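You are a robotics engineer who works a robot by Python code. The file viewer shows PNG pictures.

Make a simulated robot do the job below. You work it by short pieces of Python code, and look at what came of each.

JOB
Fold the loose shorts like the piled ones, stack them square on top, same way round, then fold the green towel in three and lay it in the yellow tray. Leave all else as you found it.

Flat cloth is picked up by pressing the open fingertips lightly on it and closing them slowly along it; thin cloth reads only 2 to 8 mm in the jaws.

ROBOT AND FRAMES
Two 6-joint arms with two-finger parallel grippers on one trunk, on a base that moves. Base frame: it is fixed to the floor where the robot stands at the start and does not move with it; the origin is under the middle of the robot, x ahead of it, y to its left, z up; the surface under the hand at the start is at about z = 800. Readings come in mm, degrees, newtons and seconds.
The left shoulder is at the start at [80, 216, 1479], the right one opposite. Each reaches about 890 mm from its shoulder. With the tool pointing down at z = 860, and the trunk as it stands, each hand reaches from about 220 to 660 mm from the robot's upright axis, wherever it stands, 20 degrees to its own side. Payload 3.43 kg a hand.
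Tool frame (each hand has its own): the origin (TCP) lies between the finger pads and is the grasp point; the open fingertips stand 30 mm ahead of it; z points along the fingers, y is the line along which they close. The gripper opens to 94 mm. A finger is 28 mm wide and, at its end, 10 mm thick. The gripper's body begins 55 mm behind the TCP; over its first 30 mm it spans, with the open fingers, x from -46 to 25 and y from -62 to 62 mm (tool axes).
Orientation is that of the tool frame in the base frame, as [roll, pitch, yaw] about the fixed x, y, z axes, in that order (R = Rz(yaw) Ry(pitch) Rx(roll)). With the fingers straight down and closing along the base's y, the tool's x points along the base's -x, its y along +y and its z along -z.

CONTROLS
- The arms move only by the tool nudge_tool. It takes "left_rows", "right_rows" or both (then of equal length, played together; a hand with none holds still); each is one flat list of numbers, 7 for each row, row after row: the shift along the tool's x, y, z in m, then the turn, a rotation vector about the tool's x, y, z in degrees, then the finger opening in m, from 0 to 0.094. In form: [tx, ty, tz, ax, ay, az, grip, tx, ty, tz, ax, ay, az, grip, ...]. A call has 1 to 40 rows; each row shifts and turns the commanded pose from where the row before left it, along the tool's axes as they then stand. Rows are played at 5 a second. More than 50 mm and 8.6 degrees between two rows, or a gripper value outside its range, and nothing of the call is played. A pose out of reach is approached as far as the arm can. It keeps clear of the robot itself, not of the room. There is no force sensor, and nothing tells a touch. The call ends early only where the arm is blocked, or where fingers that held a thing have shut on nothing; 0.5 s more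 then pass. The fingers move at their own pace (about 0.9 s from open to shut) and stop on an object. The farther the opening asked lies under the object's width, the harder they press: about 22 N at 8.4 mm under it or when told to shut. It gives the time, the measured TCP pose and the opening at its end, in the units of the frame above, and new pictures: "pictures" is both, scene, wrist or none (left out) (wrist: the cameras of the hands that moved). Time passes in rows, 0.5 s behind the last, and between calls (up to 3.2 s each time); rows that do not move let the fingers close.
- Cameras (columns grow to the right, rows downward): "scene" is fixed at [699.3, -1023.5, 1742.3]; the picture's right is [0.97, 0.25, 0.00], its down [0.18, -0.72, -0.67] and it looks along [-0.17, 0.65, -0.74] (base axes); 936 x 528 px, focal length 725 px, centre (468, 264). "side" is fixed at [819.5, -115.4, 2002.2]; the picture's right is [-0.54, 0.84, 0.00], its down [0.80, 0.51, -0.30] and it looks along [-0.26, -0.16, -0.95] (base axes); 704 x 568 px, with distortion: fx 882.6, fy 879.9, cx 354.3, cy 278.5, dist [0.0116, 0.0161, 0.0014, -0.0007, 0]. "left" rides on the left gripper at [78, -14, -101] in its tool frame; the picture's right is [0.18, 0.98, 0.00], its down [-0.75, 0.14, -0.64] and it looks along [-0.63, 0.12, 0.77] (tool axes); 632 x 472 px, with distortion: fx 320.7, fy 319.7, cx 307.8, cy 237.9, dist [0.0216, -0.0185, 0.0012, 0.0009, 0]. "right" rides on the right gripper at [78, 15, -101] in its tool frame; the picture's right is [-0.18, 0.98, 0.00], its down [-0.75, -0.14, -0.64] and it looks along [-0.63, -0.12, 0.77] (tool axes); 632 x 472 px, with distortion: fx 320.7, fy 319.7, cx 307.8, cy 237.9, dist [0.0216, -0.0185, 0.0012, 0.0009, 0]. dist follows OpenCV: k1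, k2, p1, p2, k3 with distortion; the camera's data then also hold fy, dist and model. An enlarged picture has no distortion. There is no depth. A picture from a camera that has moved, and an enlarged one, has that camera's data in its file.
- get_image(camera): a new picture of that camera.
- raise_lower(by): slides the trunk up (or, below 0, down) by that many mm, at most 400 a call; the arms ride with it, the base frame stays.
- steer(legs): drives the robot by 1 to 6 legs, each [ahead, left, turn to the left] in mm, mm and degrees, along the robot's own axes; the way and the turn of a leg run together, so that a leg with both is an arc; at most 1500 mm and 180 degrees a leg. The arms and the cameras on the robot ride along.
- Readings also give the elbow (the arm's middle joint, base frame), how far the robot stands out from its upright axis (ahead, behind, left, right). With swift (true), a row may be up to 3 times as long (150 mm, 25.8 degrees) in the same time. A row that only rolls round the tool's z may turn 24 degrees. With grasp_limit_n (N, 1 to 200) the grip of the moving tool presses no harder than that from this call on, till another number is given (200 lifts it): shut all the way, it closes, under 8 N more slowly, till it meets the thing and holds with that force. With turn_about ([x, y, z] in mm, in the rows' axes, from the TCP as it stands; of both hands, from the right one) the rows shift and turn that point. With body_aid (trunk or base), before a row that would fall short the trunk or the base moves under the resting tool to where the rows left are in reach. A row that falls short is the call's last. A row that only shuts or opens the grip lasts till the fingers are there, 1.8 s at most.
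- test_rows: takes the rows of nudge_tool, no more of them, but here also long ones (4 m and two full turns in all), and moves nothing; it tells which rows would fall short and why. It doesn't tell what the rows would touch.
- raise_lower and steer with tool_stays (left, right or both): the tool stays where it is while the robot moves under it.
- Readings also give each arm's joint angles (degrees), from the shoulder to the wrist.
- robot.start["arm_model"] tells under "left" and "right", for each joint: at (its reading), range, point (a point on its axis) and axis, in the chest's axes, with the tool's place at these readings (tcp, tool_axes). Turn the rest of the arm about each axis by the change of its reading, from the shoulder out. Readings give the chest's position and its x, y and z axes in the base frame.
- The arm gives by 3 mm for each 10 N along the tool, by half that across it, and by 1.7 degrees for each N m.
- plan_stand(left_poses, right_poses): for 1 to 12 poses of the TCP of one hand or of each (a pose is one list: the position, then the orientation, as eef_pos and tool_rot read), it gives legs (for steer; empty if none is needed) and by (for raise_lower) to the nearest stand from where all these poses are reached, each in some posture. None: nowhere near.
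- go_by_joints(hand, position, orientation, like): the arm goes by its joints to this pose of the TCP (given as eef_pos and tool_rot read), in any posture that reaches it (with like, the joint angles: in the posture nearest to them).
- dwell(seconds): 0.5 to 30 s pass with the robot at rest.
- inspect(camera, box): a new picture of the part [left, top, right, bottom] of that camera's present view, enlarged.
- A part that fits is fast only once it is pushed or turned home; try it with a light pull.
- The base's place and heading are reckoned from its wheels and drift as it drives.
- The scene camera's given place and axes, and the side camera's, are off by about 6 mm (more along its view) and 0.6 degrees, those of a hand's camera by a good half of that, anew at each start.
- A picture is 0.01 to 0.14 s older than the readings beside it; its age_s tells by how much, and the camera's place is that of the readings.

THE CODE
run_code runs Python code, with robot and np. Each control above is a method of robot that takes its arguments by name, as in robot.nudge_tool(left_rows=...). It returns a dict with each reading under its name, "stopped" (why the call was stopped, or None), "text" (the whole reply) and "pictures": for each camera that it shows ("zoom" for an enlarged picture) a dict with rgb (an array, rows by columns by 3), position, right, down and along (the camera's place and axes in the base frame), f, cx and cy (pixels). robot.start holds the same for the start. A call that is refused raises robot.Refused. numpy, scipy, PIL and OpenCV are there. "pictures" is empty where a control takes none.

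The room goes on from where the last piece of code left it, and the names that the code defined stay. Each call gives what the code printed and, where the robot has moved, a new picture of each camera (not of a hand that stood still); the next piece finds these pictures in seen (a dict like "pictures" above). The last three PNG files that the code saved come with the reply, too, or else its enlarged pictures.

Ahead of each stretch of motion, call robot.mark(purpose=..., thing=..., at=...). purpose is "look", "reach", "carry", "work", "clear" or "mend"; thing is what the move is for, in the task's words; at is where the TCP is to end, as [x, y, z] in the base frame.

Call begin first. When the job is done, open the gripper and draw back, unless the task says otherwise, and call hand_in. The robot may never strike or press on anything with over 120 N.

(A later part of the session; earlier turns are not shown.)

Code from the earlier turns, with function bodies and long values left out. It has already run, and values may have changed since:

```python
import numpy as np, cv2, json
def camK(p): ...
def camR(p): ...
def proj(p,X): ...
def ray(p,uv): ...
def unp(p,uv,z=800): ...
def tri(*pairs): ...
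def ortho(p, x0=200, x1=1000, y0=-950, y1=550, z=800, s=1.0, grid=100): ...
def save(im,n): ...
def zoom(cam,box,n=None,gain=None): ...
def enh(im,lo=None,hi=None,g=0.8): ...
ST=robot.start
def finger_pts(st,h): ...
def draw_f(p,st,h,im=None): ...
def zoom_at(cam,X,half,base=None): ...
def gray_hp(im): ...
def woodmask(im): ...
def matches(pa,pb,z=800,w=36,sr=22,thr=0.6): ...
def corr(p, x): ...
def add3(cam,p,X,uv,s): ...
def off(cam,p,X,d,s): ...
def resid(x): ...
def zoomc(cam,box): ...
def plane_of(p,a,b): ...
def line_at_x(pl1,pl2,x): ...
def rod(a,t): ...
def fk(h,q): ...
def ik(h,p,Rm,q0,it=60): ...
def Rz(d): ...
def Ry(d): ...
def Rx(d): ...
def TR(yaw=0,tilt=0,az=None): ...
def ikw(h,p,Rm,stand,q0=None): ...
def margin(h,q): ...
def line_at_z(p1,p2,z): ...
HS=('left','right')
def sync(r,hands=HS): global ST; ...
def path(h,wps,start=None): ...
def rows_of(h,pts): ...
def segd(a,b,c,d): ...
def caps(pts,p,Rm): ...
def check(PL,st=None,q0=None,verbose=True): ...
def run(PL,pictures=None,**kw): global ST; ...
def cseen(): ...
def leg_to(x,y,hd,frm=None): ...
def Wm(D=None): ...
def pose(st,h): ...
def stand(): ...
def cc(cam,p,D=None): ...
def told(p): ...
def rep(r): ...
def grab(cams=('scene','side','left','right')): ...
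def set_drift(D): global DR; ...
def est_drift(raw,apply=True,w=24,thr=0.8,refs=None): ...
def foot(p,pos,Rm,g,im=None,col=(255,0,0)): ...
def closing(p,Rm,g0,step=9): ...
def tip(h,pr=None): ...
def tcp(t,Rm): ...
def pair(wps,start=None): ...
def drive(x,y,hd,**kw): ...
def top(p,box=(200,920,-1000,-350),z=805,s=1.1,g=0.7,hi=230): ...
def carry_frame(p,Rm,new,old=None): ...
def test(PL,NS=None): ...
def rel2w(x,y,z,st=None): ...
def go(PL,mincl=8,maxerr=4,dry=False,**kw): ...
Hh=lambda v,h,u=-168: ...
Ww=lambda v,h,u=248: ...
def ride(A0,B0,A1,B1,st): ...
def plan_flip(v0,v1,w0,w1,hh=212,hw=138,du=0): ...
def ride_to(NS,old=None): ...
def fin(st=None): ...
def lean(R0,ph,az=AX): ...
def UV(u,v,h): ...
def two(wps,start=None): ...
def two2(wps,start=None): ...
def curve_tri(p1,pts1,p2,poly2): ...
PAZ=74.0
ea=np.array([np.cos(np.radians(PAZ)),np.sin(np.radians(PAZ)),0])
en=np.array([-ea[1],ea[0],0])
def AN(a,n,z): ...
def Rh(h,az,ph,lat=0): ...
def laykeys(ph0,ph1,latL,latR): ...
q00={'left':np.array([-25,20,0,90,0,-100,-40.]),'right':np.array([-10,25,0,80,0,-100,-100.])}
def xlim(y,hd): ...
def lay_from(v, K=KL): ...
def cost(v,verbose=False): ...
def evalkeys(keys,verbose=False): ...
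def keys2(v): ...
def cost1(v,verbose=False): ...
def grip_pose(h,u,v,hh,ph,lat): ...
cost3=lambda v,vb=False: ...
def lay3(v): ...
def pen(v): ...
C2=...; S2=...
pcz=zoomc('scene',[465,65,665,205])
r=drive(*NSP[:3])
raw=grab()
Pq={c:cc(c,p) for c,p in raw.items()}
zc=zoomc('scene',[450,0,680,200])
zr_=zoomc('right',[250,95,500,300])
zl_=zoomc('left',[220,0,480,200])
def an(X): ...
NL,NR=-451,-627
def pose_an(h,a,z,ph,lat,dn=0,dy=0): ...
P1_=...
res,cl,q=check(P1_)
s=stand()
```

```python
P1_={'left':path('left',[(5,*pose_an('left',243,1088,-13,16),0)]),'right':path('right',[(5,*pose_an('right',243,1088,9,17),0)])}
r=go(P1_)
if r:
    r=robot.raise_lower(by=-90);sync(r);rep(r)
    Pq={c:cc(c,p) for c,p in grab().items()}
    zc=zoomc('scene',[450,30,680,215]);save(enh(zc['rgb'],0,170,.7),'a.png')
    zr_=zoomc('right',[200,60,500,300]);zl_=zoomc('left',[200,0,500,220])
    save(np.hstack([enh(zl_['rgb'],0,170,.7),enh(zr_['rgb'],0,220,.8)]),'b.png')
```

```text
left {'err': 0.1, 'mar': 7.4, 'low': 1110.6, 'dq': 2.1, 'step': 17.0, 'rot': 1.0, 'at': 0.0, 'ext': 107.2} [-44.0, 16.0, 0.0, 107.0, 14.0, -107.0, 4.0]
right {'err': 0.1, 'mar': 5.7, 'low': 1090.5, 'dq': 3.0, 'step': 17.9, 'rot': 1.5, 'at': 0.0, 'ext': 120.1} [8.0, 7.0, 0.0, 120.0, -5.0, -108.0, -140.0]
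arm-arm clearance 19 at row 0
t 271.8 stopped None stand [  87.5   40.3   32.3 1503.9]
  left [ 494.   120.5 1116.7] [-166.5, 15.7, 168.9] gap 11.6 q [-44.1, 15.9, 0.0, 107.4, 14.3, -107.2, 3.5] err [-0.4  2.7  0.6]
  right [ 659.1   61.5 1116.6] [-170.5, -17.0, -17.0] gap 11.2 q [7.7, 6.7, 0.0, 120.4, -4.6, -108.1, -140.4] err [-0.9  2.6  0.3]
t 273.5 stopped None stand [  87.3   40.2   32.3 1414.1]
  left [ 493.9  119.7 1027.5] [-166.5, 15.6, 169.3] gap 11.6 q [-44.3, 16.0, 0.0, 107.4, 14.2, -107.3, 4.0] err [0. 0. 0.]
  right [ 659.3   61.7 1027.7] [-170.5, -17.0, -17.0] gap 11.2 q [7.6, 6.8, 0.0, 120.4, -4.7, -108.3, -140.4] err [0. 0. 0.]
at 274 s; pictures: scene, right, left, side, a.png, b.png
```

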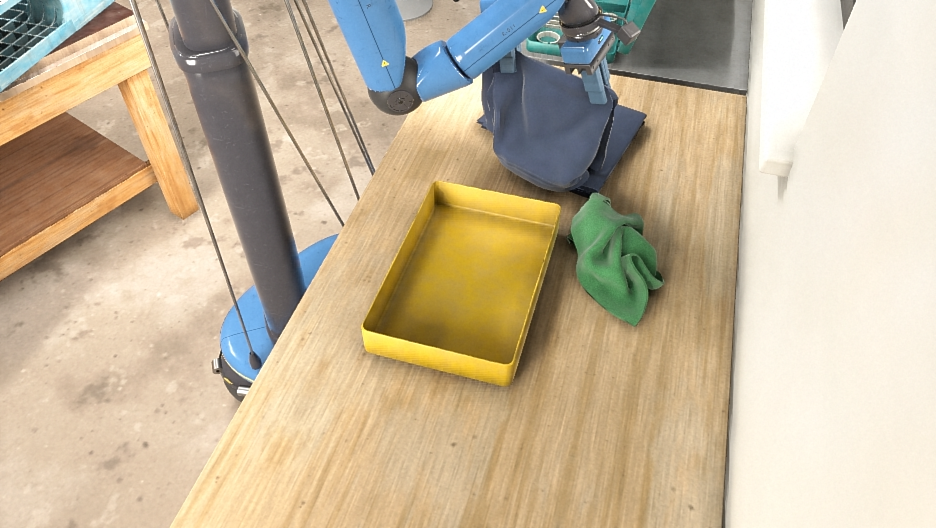

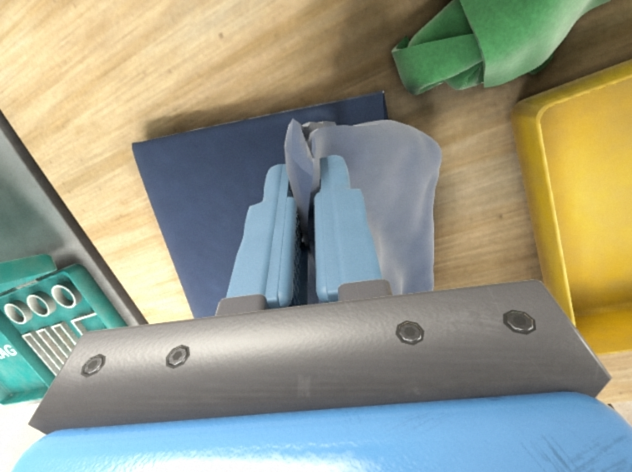

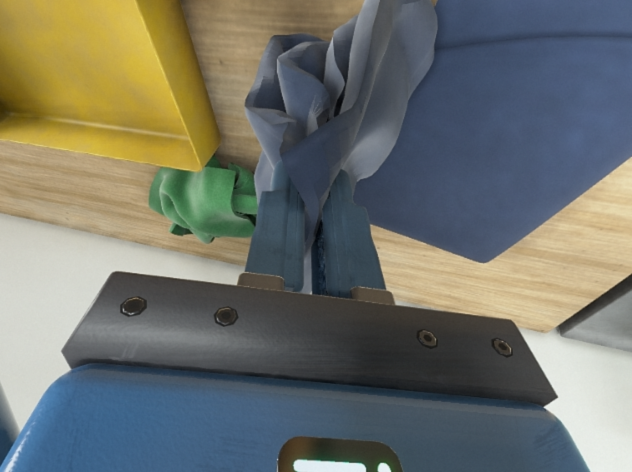

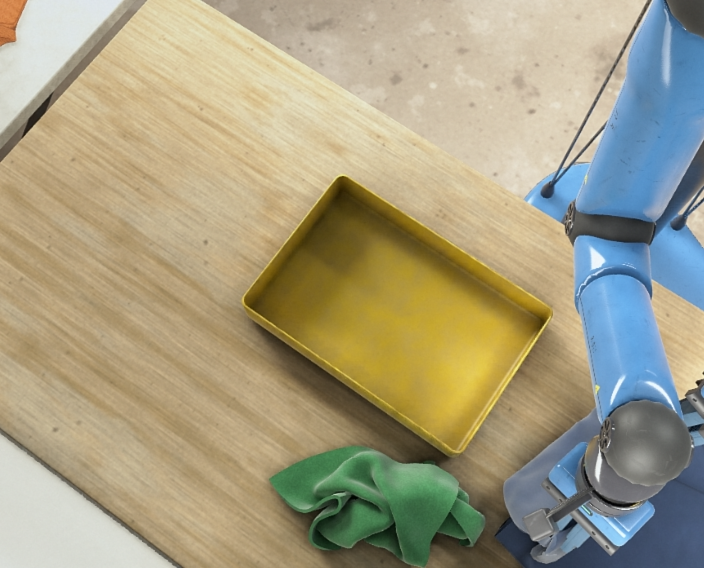

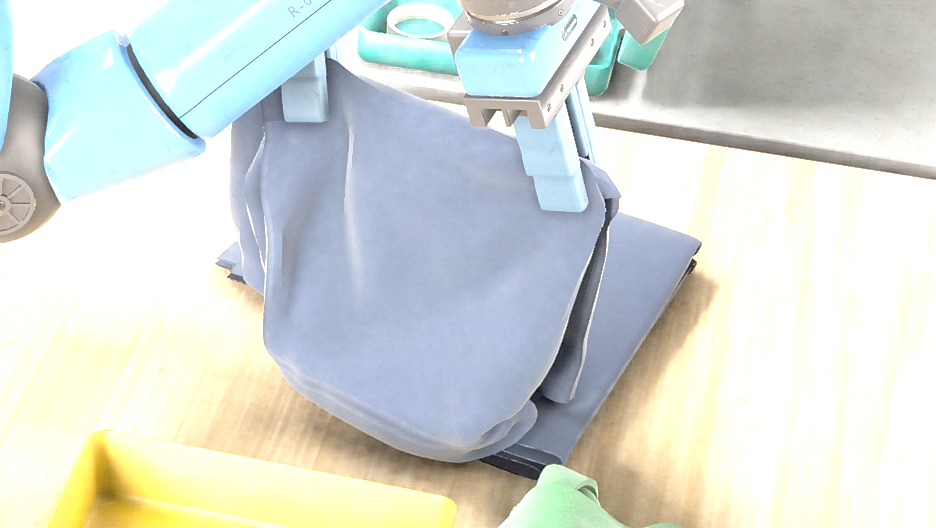

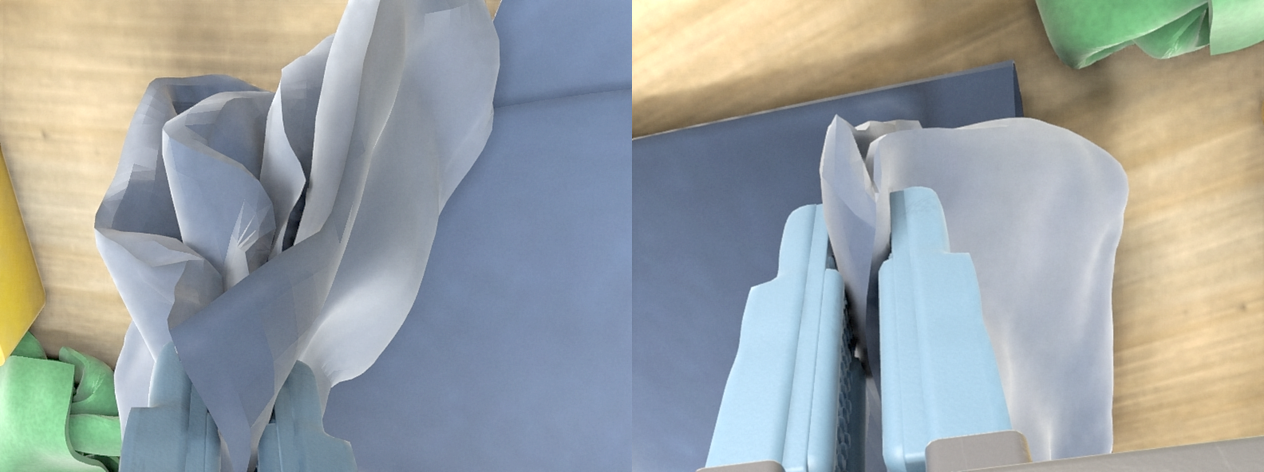

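```python
print(an(unp(zc,[(535,410),(570,400),(480,460)],826)))
W=[(4,222,1050,(-8,21),(15,20)),(6,228,1029,(-8,19),(14,18)),(10,293,1015,(-6,15),(12,15)),(12,287,1003,(-6,14),(10,15))]
PM={h:path(h,[(r_,*pose_an(h,a,z,*(o[k])),0) for r_,a,z,*o in W]) for k,h in enumerate(HS)}
go(PM,dry=True)
```

```text
(array([246., 268., 182.]), array([-623., -639., -611.]), array([826., 826., 826.]))
left {'err': 0.2, 'mar': 3.2, 'low': 1021.5, 'dq': 2.7, 'step': 21.9, 'rot': 2.3, 'at': 9.0, 'ext': 106.1} [-42.0, 18.0, 0.0, 106.0, 8.0, -111.0, -2.0]
right {'err': 0.2, 'mar': 3.1, 'low': 1002.4, 'dq': 3.4, 'step': 22.5, 'rot': 2.2, 'at': 3.0, 'ext': 114.7} [4.0, 12.0, 0.0, 115.0, -4.0, -109.0, -136.0]
arm-arm clearance 19 at row 3
dry ok
at 274 s; pictures: scene, side
```

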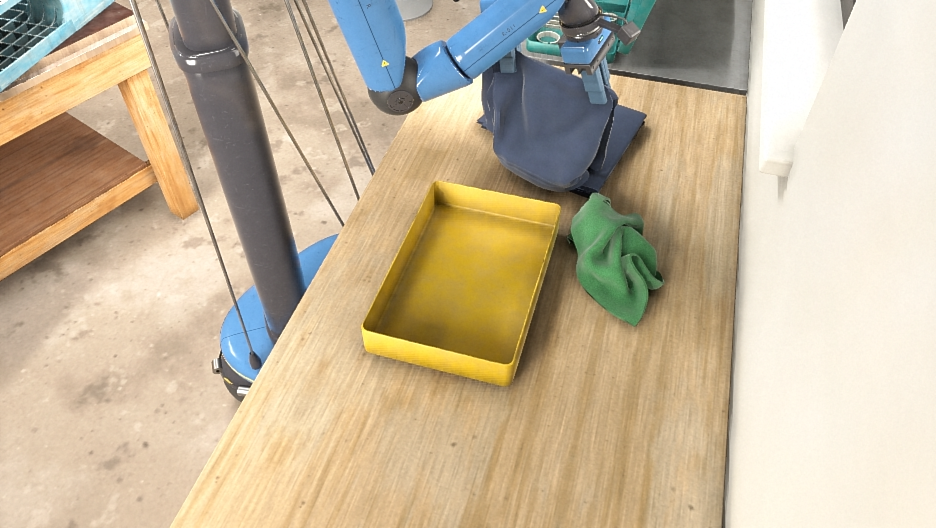

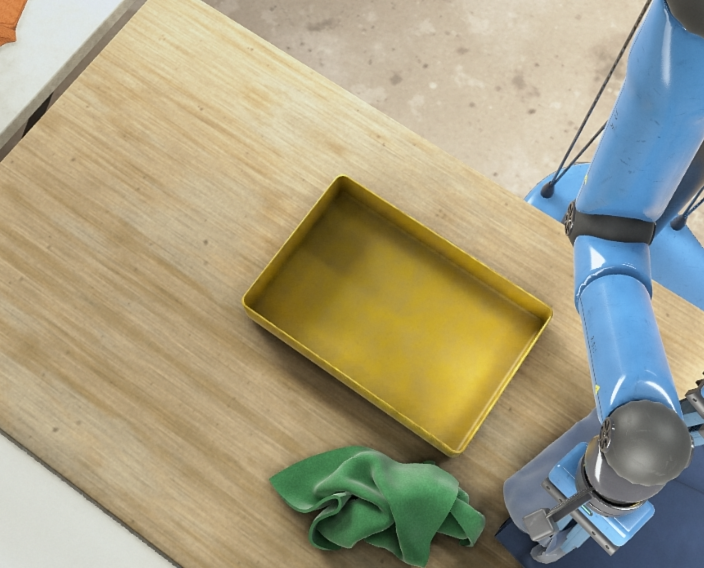

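```python
robot.mark(purpose='mend',thing='folded shorts: uncurl the waistband',at=told(AN(208,NL,1076)))
W=[(3,226,1040,(-10,20),(14,20)),(6,206,1046,(-10,22),(15,21))]
PM={h:path(h,[(r_,*pose_an(h,a,z,*(o[k])),0) for r_,a,z,*o in W]) for k,h in enumerate(HS)}
r=go(PM)
def look3(bc=[450,10,680,215]):
    global Pq,zc,zr_,zl_
    Pq={c:cc(c,p) for c,p in grab().items()}
    zc=zoomc('scene',bc);save(enh(zc['rgb'],0,170,.7),'a.png')
    zr_=zoomc('right',[200,60,500,300]);zl_=zoomc('left',[200,0,500,220])
    save(np.hstack([enh(zl_['rgb'],0,170,.7),enh(zr_['rgb'],0,220,.8)]),'b.png')
if r: look3()
```

```text
left {'err': 0.2, 'mar': 4.9, 'low': 1021.5, 'dq': 2.9, 'step': 20.4, 'rot': 2.2, 'at': 0.0, 'ext': 108.9} [-51.0, 16.0, 0.0, 115.0, 9.0, -109.0, 10.0]
right {'err': 0.2, 'mar': 4.6, 'low': 1000.1, 'dq': 3.9, 'step': 20.4, 'rot': 2.6, 'at': 0.0, 'ext': 122.4} [15.0, 4.0, 0.0, 132.0, 0.0, -110.0, -143.0]
arm-arm clearance 18 at row 5
t 275.6 stopped None stand [  87.5   40.4   32.3 1414.1]
  left [ 480.3   81.7 1072.4] [-169.1, 21.6, 169.5] gap 11.6 q [-51.4, 16.1, 0.0, 115.6, 8.7, -108.8, 9.4] err [-0.5  0.3 -1. ]
  right [ 646.3   21.1 1073. ] [-164.2, -20.0, -20.1] gap 11.2 q [14.6, 3.8, 0.0, 132.4, 0.1, -110.9, -143.4] err [-0.8 -0.1 -0.1]
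at 276 s; pictures: scene, right, left, side, a.png, b.png
```

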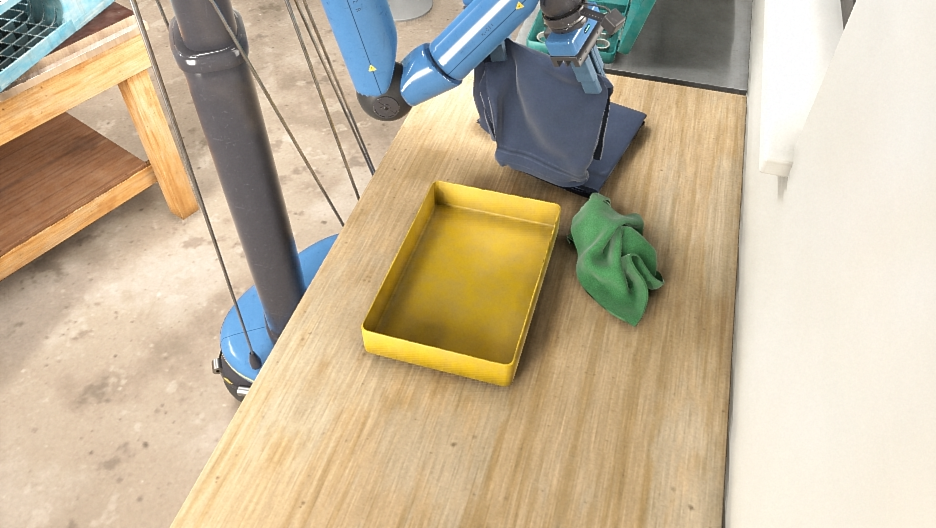

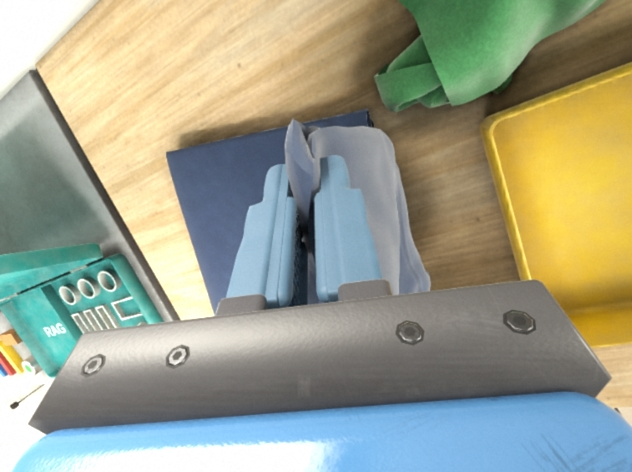

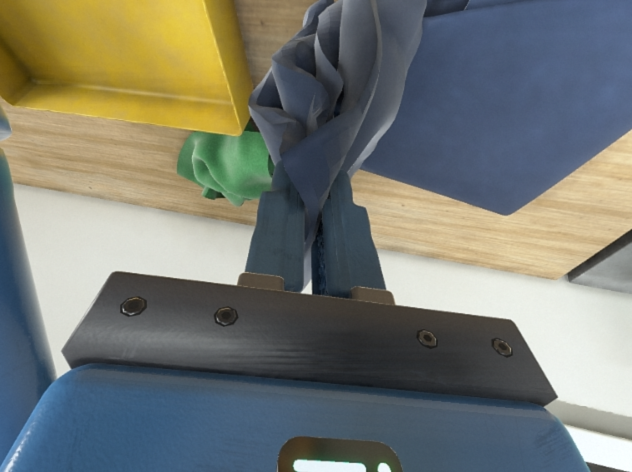

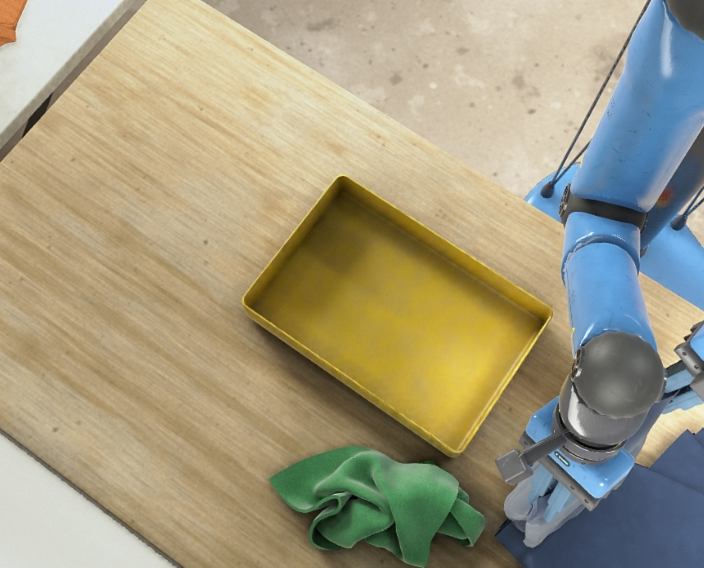

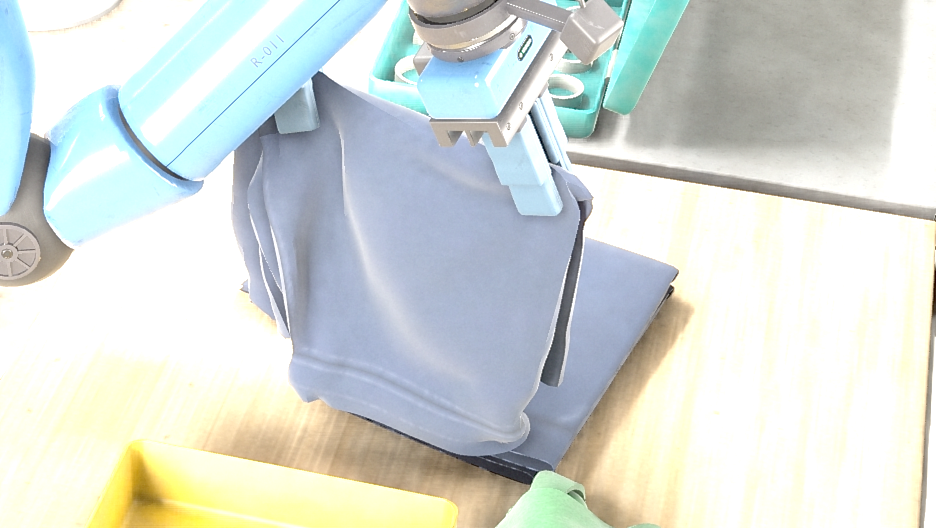

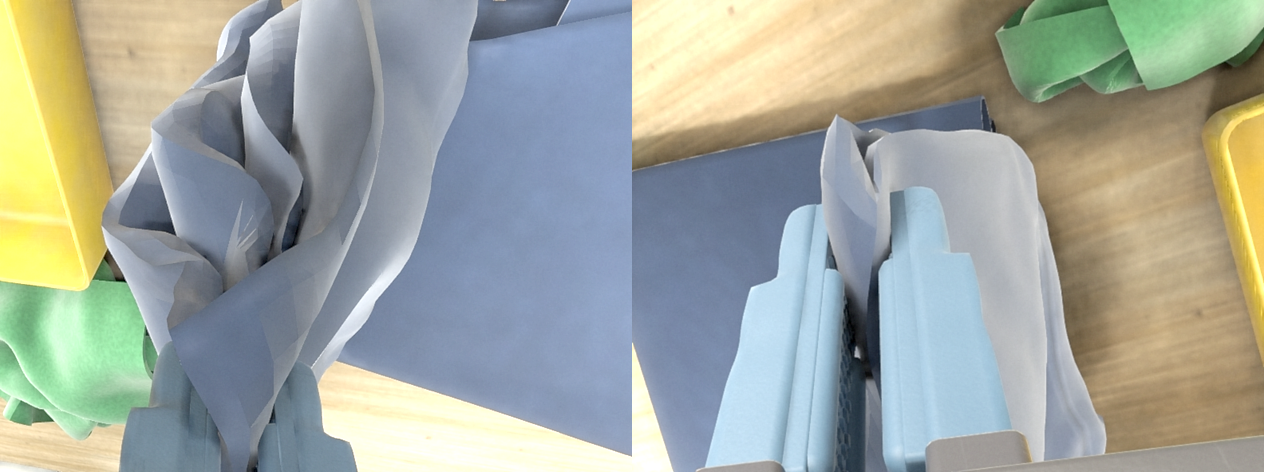

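```python
z1=zoomc('scene',[535,140,625,205]);save(enh(z1['rgb'],0,140,.7),'a.png')
z2=zoomc('side',[470,460,590,568]);save(enh(z2['rgb'],0,170,.7),'b.png')
print(proj(z1,[AN(214,-655,822),AN(214,-600,822),AN(240,-630,822),AN(190,-630,822),AN(190,-630,800)]))
```

```text
[[606.9599923  411.88066975]
 [390.13263195 333.06674949]
 [552.4664348  311.7991154 ]
 [465.45613181 436.12780673]
 [454.71891712 506.08490068]]
at 276 s; pictures: a.png, b.png
```

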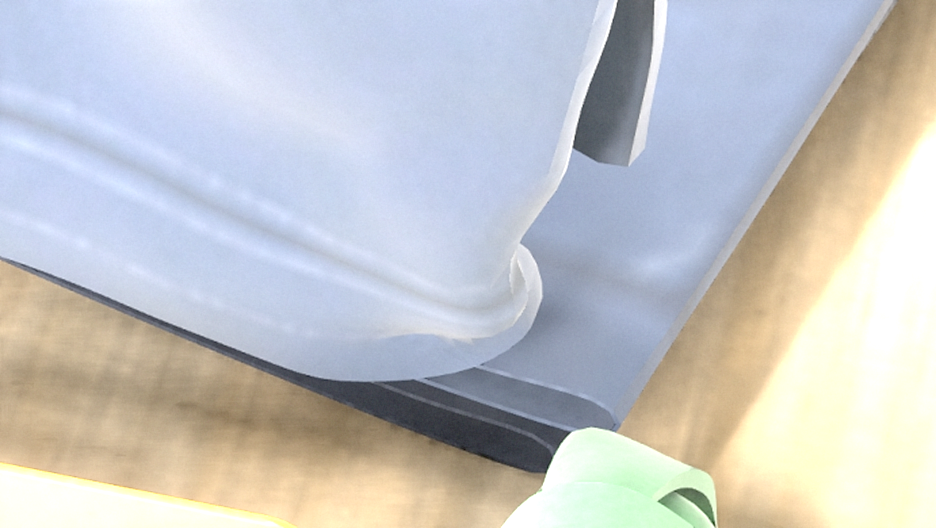

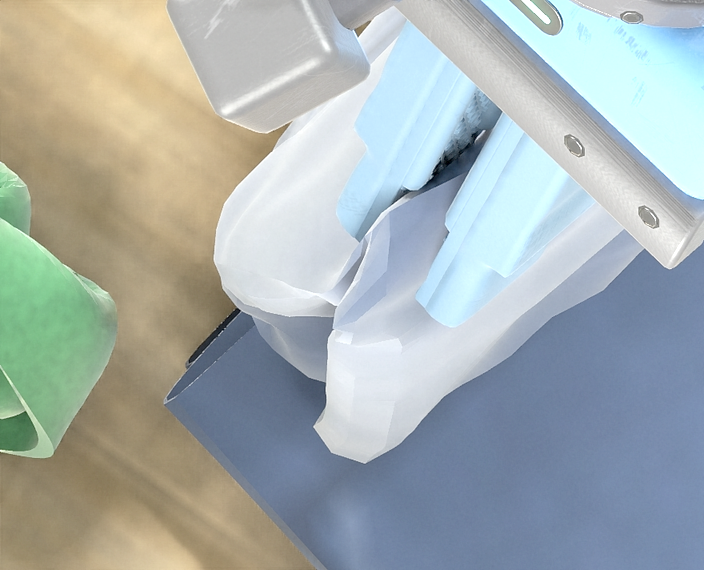

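```python
s=stand()
for cz in(1413,1385):
  for ph,lat in((0,10),(-5,12),(-10,14),(5,10)):
    p_,R_=pose_an('right',464,846,ph,lat);qq,ep,er,_=ikw('right',p_,R_,(s[0],s[1],s[2],cz),q00['right']);print(cz,ph,lat,round(ep,1),qq.round())
r=robot.raise_lower(by=36);sync(r);rep(r)
z1=zoomc('scene',[480,120,630,205]);save(enh(z1['rgb'],0,140,.7),'a.png')
z2=zoomc('side',[470,460,590,568]);save(enh(z2['rgb'],0,170,.7),'b.png')
```

```text
1413 0 10 0.2 [ -10.   40.    0.   42.   -9.  -77. -120.]
1413 -5 12 0.0 [ -12.   45.    0.   32.  -13.  -76. -117.]
1413 -10 14 3.5 [ -13.   56.    0.    9.  -18.  -68. -112.]
1413 5 10 0.0 [  -9.   35.    0.   50.   -6.  -76. -121.]
1385 0 10 0.0 [ -10.   38.    0.   50.   -9.  -83. -121.]
1385 -5 12 0.1 [ -12.   42.    0.   43.  -13.  -83. -119.]
1385 -10 14 0.0 [ -13.   47.    0.   32.  -17.  -82. -117.]
1385 5 10 0.0 [  -9.   34.    0.   57.   -6.  -82. -122.]
t 277.3 stopped None stand [  87.8   40.2   32.3 1449.6]
  left [ 481.    81.9 1107.5] [-169.1, 21.6, 169.4] gap 11.6 q [-51.3, 16.1, 0.0, 115.5, 8.7, -108.7, 9.3] err [0. 0. 0.]
  right [ 647.    21.4 1107.8] [-164.2, -20.0, -20.1] gap 11.2 q [14.5, 3.8, 0.0, 132.3, 0.1, -110.8, -143.3] err [0. 0. 0.]
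at 278 s; pictures: scene, right, left, side, a.png, b.png
```

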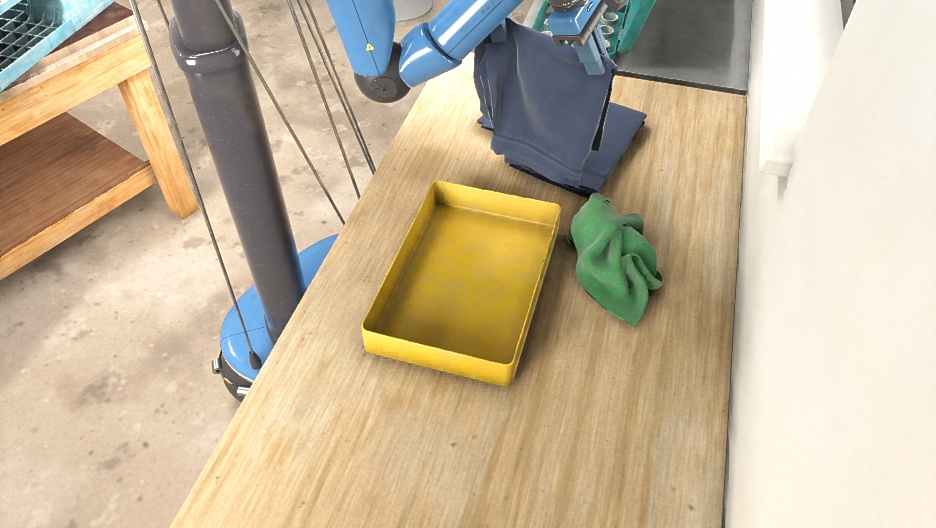

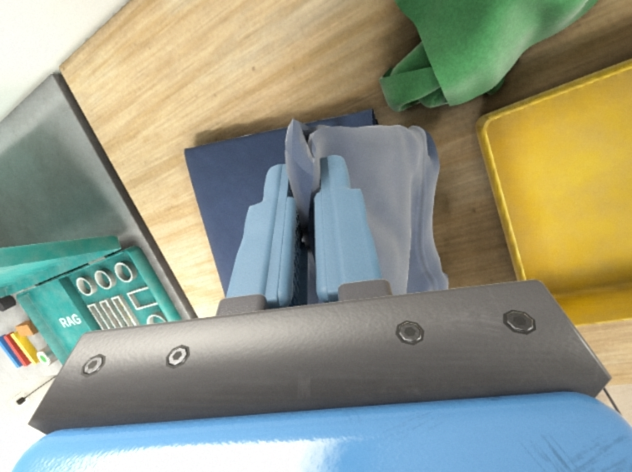

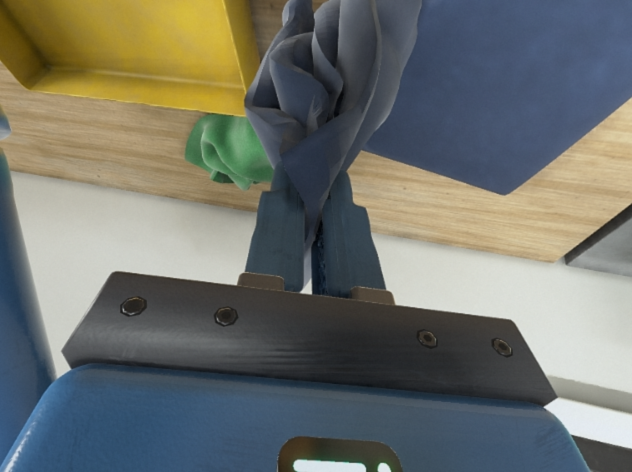

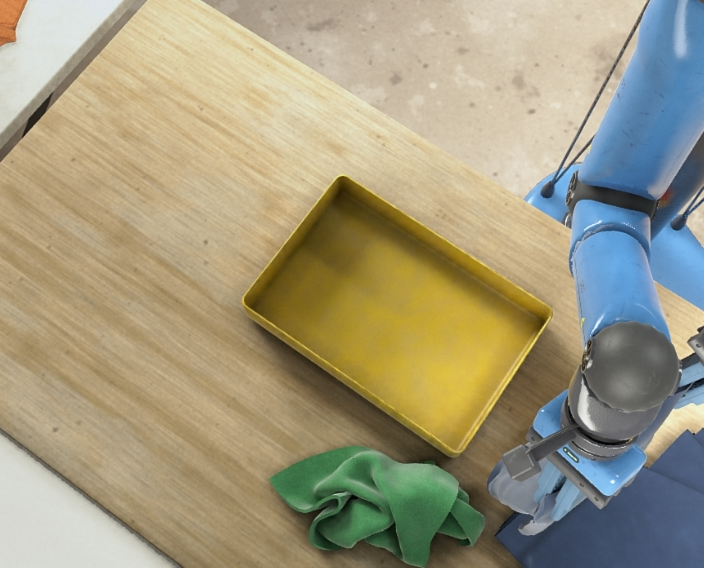

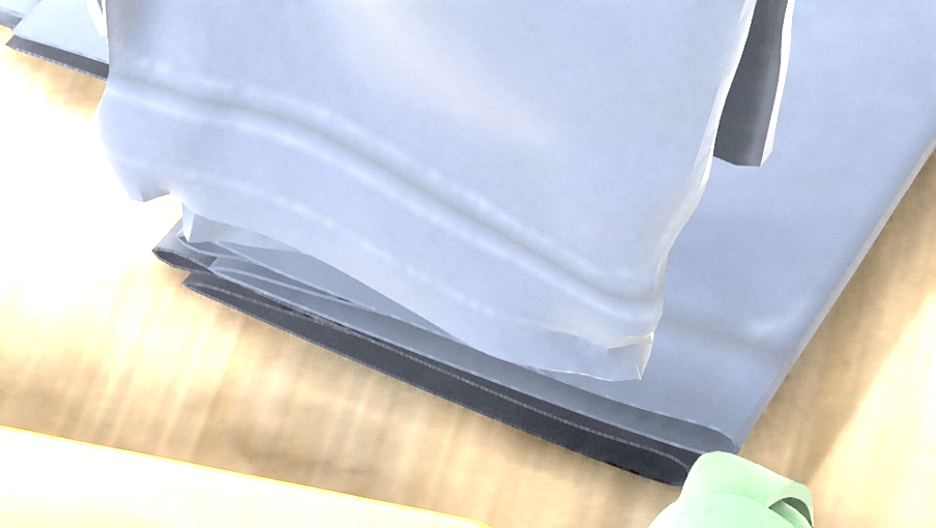

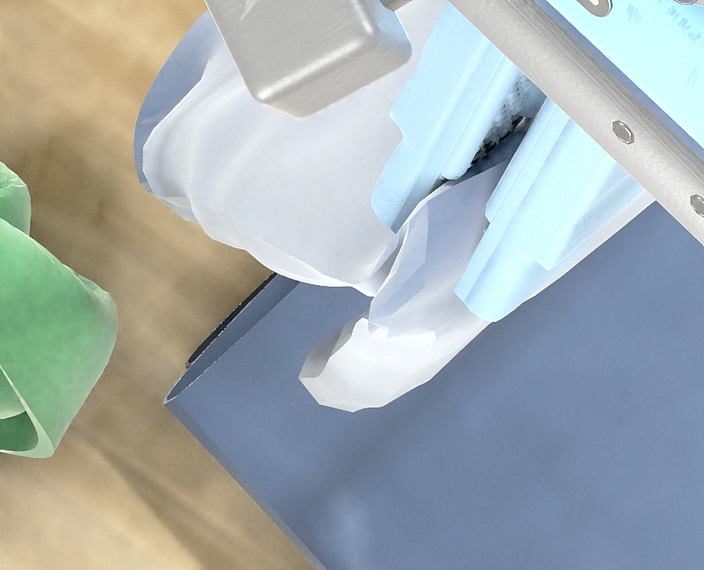

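```python
Pq={c:cc(c,p) for c,p in grab().items()}
for h in HS: print(h,an(tip(h)))
for a,b in(((640,379),(146,186)),((640,379),(160,203)),((652,335),(143,165)),((762,165),(301,378)),((762,165),(322,408)),((655,290),(190,218))):
    X,e=tri((z1,a),(z2,b));print(a,b,e,an(X))
zr_=zoomc('right',[280,95,500,300]);save(enh(zr_['rgb'],0,220,.8),'b.png')
im=enh(zr_['rgb'],0,220,.8);im2=enh(z2['rgb'],0,170,.7)
for uv,col in(((640,379),(255,0,0)),((190,242),(0,255,0)),((137,200),(0,0,255)),((480,352),(255,0,255))):
    for z in range(820,900,10):
        X=unp(z1,uv,z)
        for I,p in((im,zr_),(im2,z2)):
            q=proj(p,X)[0];cv2.circle(I,(int(q[0]),int(q[1])),2,col,-1)
            if z%20==0: cv2.putText(I,str(z),(int(q[0])+4,int(q[1])),0,0.35,col,1)
save(im,'a.png');save(im2,'b.png')
```

```text
left (np.float64(206.0), np.float64(-451.0), np.float64(1080.0))
right (np.float64(206.0), np.float64(-627.0), np.float64(1081.0))
(640, 379) (146, 186) [2.1, 2.1] (np.float64(170.0), np.float64(-636.0), np.float64(873.0))
(640, 379) (160, 203) [1.5, 1.5] (np.float64(175.0), np.float64(-635.0), np.float64(868.0))
(652, 335) (143, 165) [3.2, 3.2] (np.float64(165.0), np.float64(-638.0), np.float64(894.0))
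(762, 165) (301, 378) [1.4, 1.4] (np.float64(221.0), np.float64(-647.0), np.float64(920.0))
(762, 165) (322, 408) [0.2, 0.2] (np.float64(229.0), np.float64(-646.0), np.float64(913.0))
(655, 290) (190, 218) [0.1, 0.1] (np.float64(180.0), np.float64(-636.0), np.float64(897.0))
at 280 s; pictures: a.png, b.png
```

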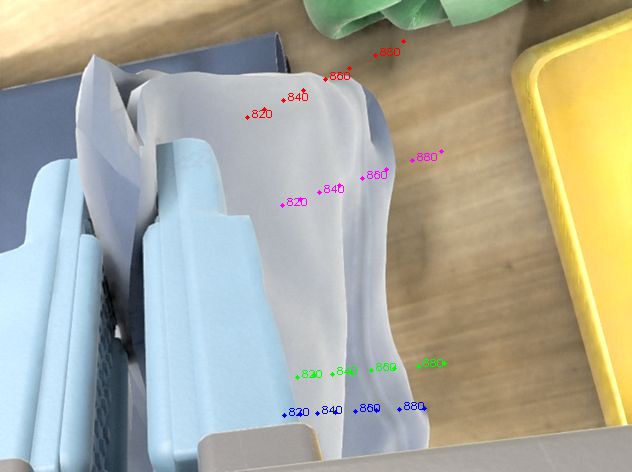

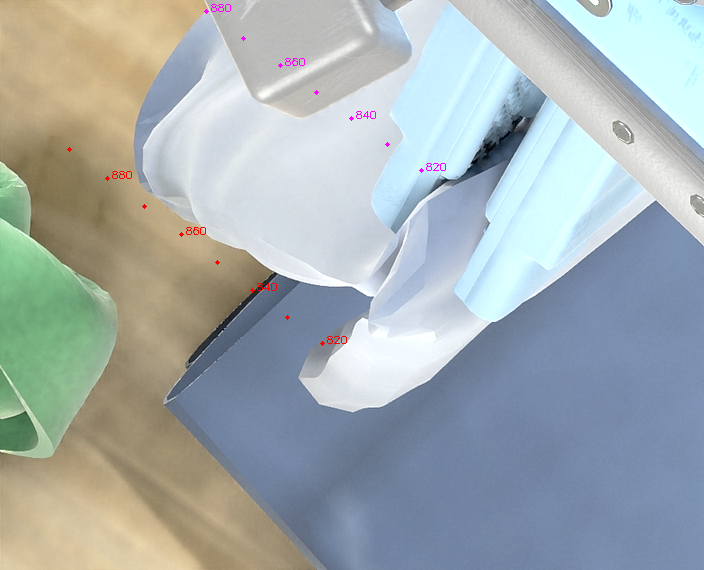

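```python
r=robot.raise_lower(by=-46);sync(r);rep(r)
robot.mark(purpose='carry',thing='folded shorts onto the pile',at=told(AN(438,NL,874)))
W=[(4,258,1023,(-4,18),(14,18)),(7,294,1011,(-1,15),(13,15)),(10,280,997,(-3,14),(11,15))]
PM={h:path(h,[(r_,*pose_an(h,a,z-(5 if h=='left' else 0),*(o[k])),0) for r_,a,z,*o in W]) for k,h in enumerate(HS)}
r=go(PM)
if r: look3()
```

```text
t 281.6 stopped None stand [  87.1   40.1   32.3 1404.2]
  left [ 480.4   81.6 1063.2] [-169.1, 21.6, 169.4] gap 11.6 q [-51.3, 16.2, 0.0, 115.6, 8.7, -108.8, 9.3] err [0. 0. 0.]
  right [ 646.4   20.8 1063.3] [-164.2, -20.0, -20.1] gap 11.2 q [14.6, 3.8, 0.0, 132.4, 0.2, -110.9, -143.4] err [0. 0. 0.]
left {'err': 0.1, 'mar': 3.1, 'low': 1012.1, 'dq': 2.5, 'step': 17.1, 'rot': 2.4, 'at': 6.0, 'ext': 106.3} [-45.0, 18.0, 0.0, 106.0, 4.0, -110.0, -1.0]
right {'err': 0.1, 'mar': 4.2, 'low': 990.9, 'dq': 2.8, 'step': 17.9, 'rot': 1.1, 'at': 6.0, 'ext': 116.3} [6.0, 11.0, 0.0, 116.0, -2.0, -109.0, -137.0]
arm-arm clearance 19 at row 0
t 284.2 stopped None stand [  87.1   40.3   32.3 1404.2]
  left [ 503.3  148.8 1020.5] [-176.8, 14.3, 166.4] gap 11.6 q [-44.7, 17.6, 0.0, 106.8, 4.1, -110.2, -1.2] err [-0.9  0.5 -0.6]
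  right [ 671.4   93.5 1024.7] [-168.3, -14.9, -17.6] gap 11.2 q [5.6, 10.9, 0.0, 116.5, -2.4, -108.6, -136.9] err [ 0.5  0.3 -0.7]
at 285 s; pictures: scene, right, left, side, a.png, b.png
```

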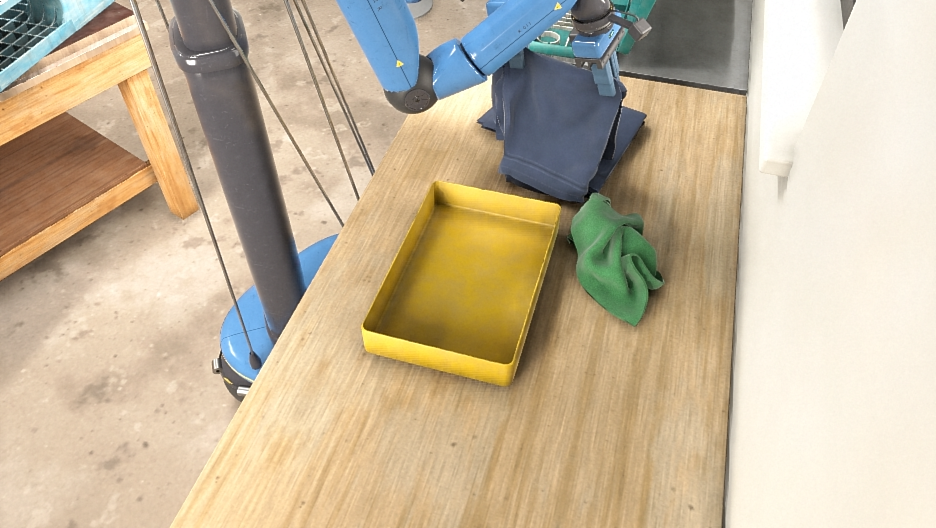

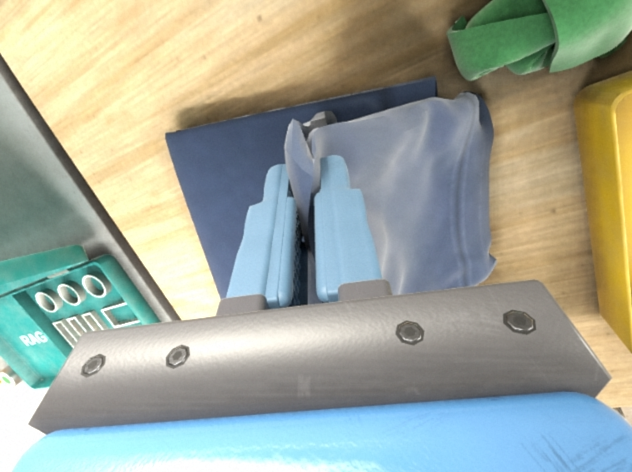

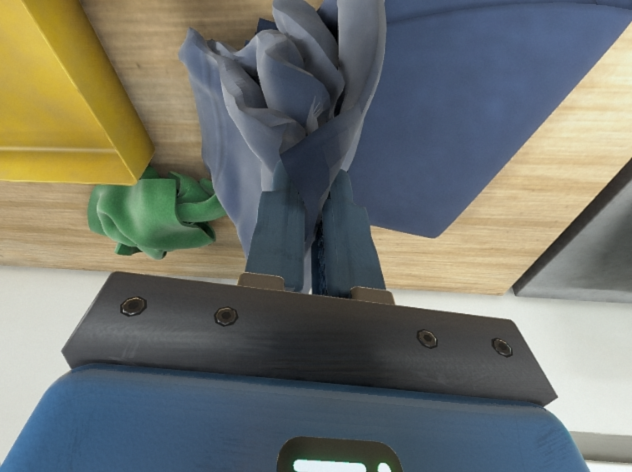

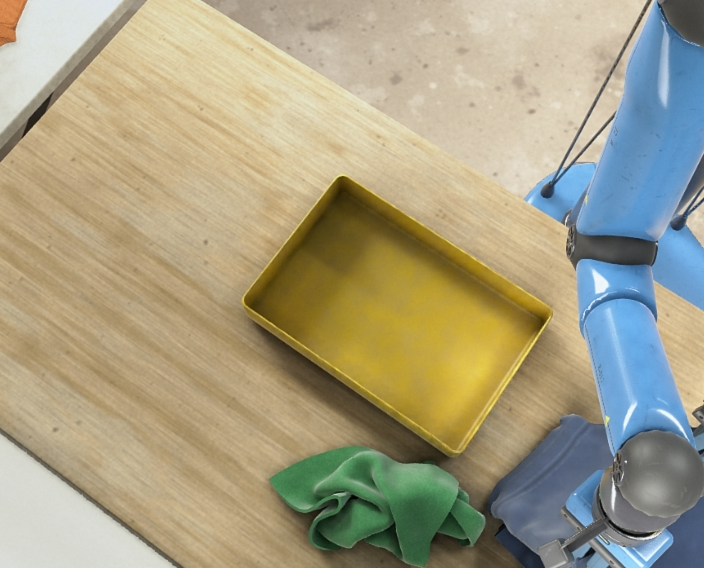

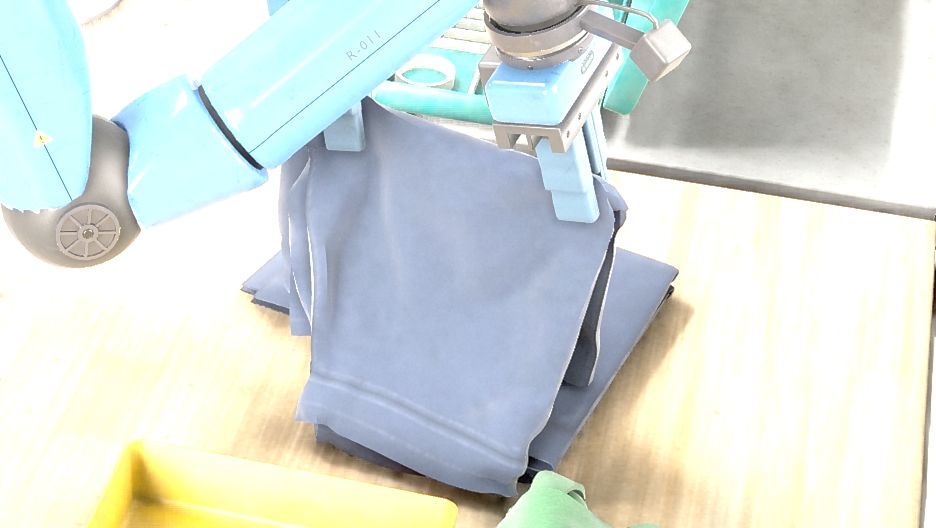

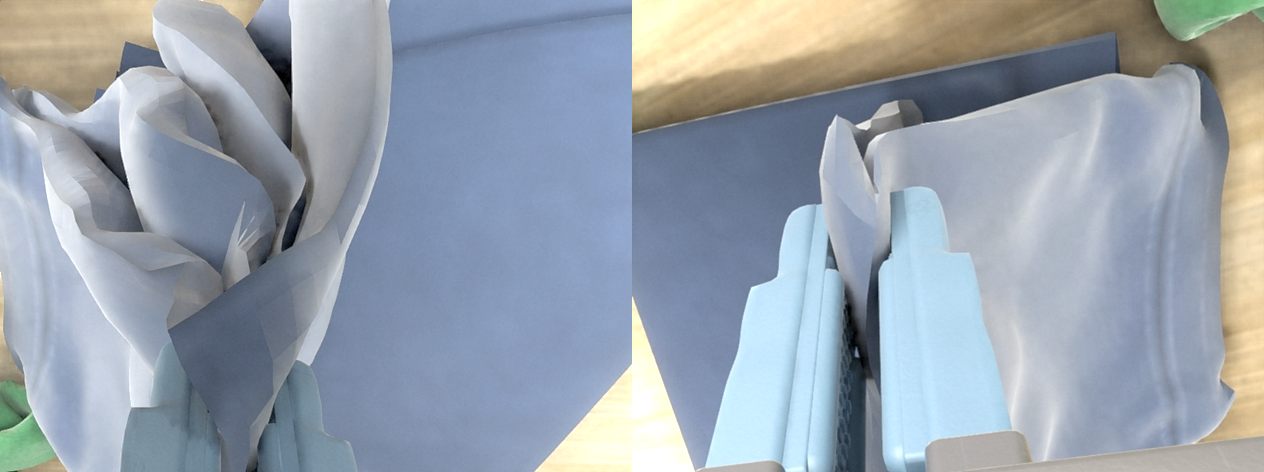

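```python
for a,b in(((590,386),(270,100)),((515,495),(570,72)),((295,418),(602,395))):
    X,e=tri((zc,a),(zr_,b));print(a,b,e,an(X))
zs=zoomc('side',[470,400,640,568]);save(enh(zs['rgb'],0,170,.7),'c.png')
for z in(803,825,845): print(z,an(unp(zc,[(515,495),(295,418),(317,440),(590,386),(292,334)],z)))
print(an(unp(zl_,[(170,5),(385,10),(392,100)],826)))
```

```text
(590, 386) (270, 100) [0.2, 0.2] (np.float64(301.0), np.float64(-648.0), np.float64(831.0))
(515, 495) (570, 72) [3.3, 3.3] (np.float64(175.0), np.float64(-641.0), np.float64(819.0))
(295, 418) (602, 395) [5.7, 5.7] (np.float64(156.0), np.float64(-478.0), np.float64(830.0))
803 (array([192., 187., 173., 335., 276.]), array([-639., -458., -484., -639., -407.]), array([803., 803., 803., 803., 803.]))
825 (array([169., 164., 150., 309., 251.]), array([-646., -469., -495., -646., -420.]), array([825., 825., 825., 825., 825.]))
845 (array([148., 143., 130., 285., 228.]), array([-653., -480., -505., -653., -431.]), array([845., 845., 845., 845., 845.]))
(array([239., 312., 324.]), array([-432., -418., -444.]), array([826., 826., 826.]))
at 288 s; pictures: c.png
```

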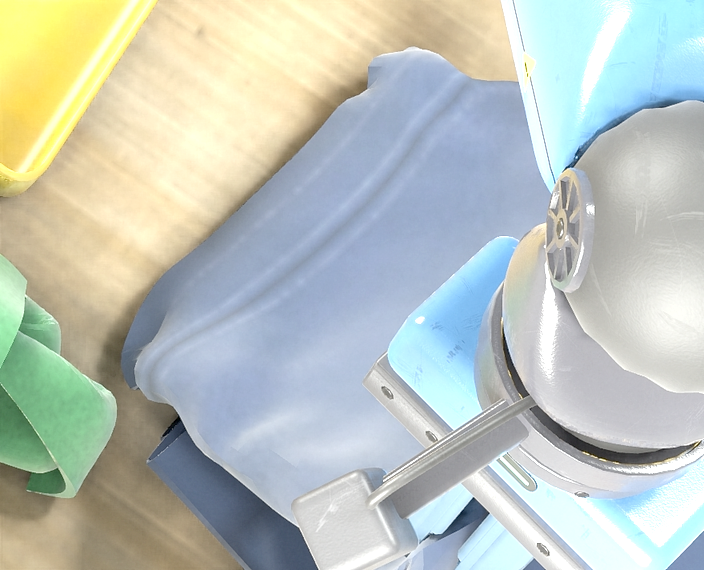

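```python
W=[(2,265,988,(-6,14),(8,15)),(6,298,946,(-12,11),(3,13)),(10,345,903,(-19,8),(-3,11)),(14,392,868,(-25,6),(-8,10)),(18,424,850,(-28,5),(-12,10))]
PM={h:path(h,[(r_,*pose_an(h,a,z-(4 if h=='left' and z>880 else 0),*(o[k]),dn=-min(4,r_/3)),0) for r_,a,z,*o in W]) for k,h in enumerate(HS)}
r=go(PM)
if r:
    look3([455,40,680,215])
    ims=[enh(ortho(Pq[c],380,820,-30,420,838,1.2,100),0,190,0.8) for c in('side','right')]+[enh(ortho(zc,380,820,-30,420,838,1.2,100),0,190,0.8)]
    save(np.hstack(ims),'c.png')
```

```text
left {'err': 0.3, 'mar': 5.0, 'low': 1014.5, 'dq': 4.4, 'step': 17.3, 'rot': 2.0, 'at': 2.0, 'ext': 52.5} [-19.0, 33.0, 0.0, 52.0, 27.0, -95.0, -28.0]
right {'err': 0.2, 'mar': 5.1, 'low': 999.4, 'dq': 7.2, 'step': 17.1, 'rot': 1.9, 'at': 2.0, 'ext': 39.1} [-10.0, 42.0, 0.0, 39.0, -15.0, -86.0, -121.0]
arm-arm clearance 21 at row 1
t 293.6 stopped None stand [  86.4   39.2   32.3 1404.3]
  left [554.1 295.8 877.5] [-151.8, 4.6, 168.2] gap 11.9 q [-18.4, 32.3, 0.0, 53.4, 27.1, -95.0, -28.2] err [-1.5 -0.6  1.1]
  right [720.5 240.5 879.4] [167.9, -10.0, -12.4] gap 11.2 q [-10.2, 42.2, 0.0, 39.1, -15.0, -86.3, -121.0] err [ 0.4 -0.5  0.5]
at 294 s; pictures: scene, right, left, side, a.png, b.png, c.png
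```

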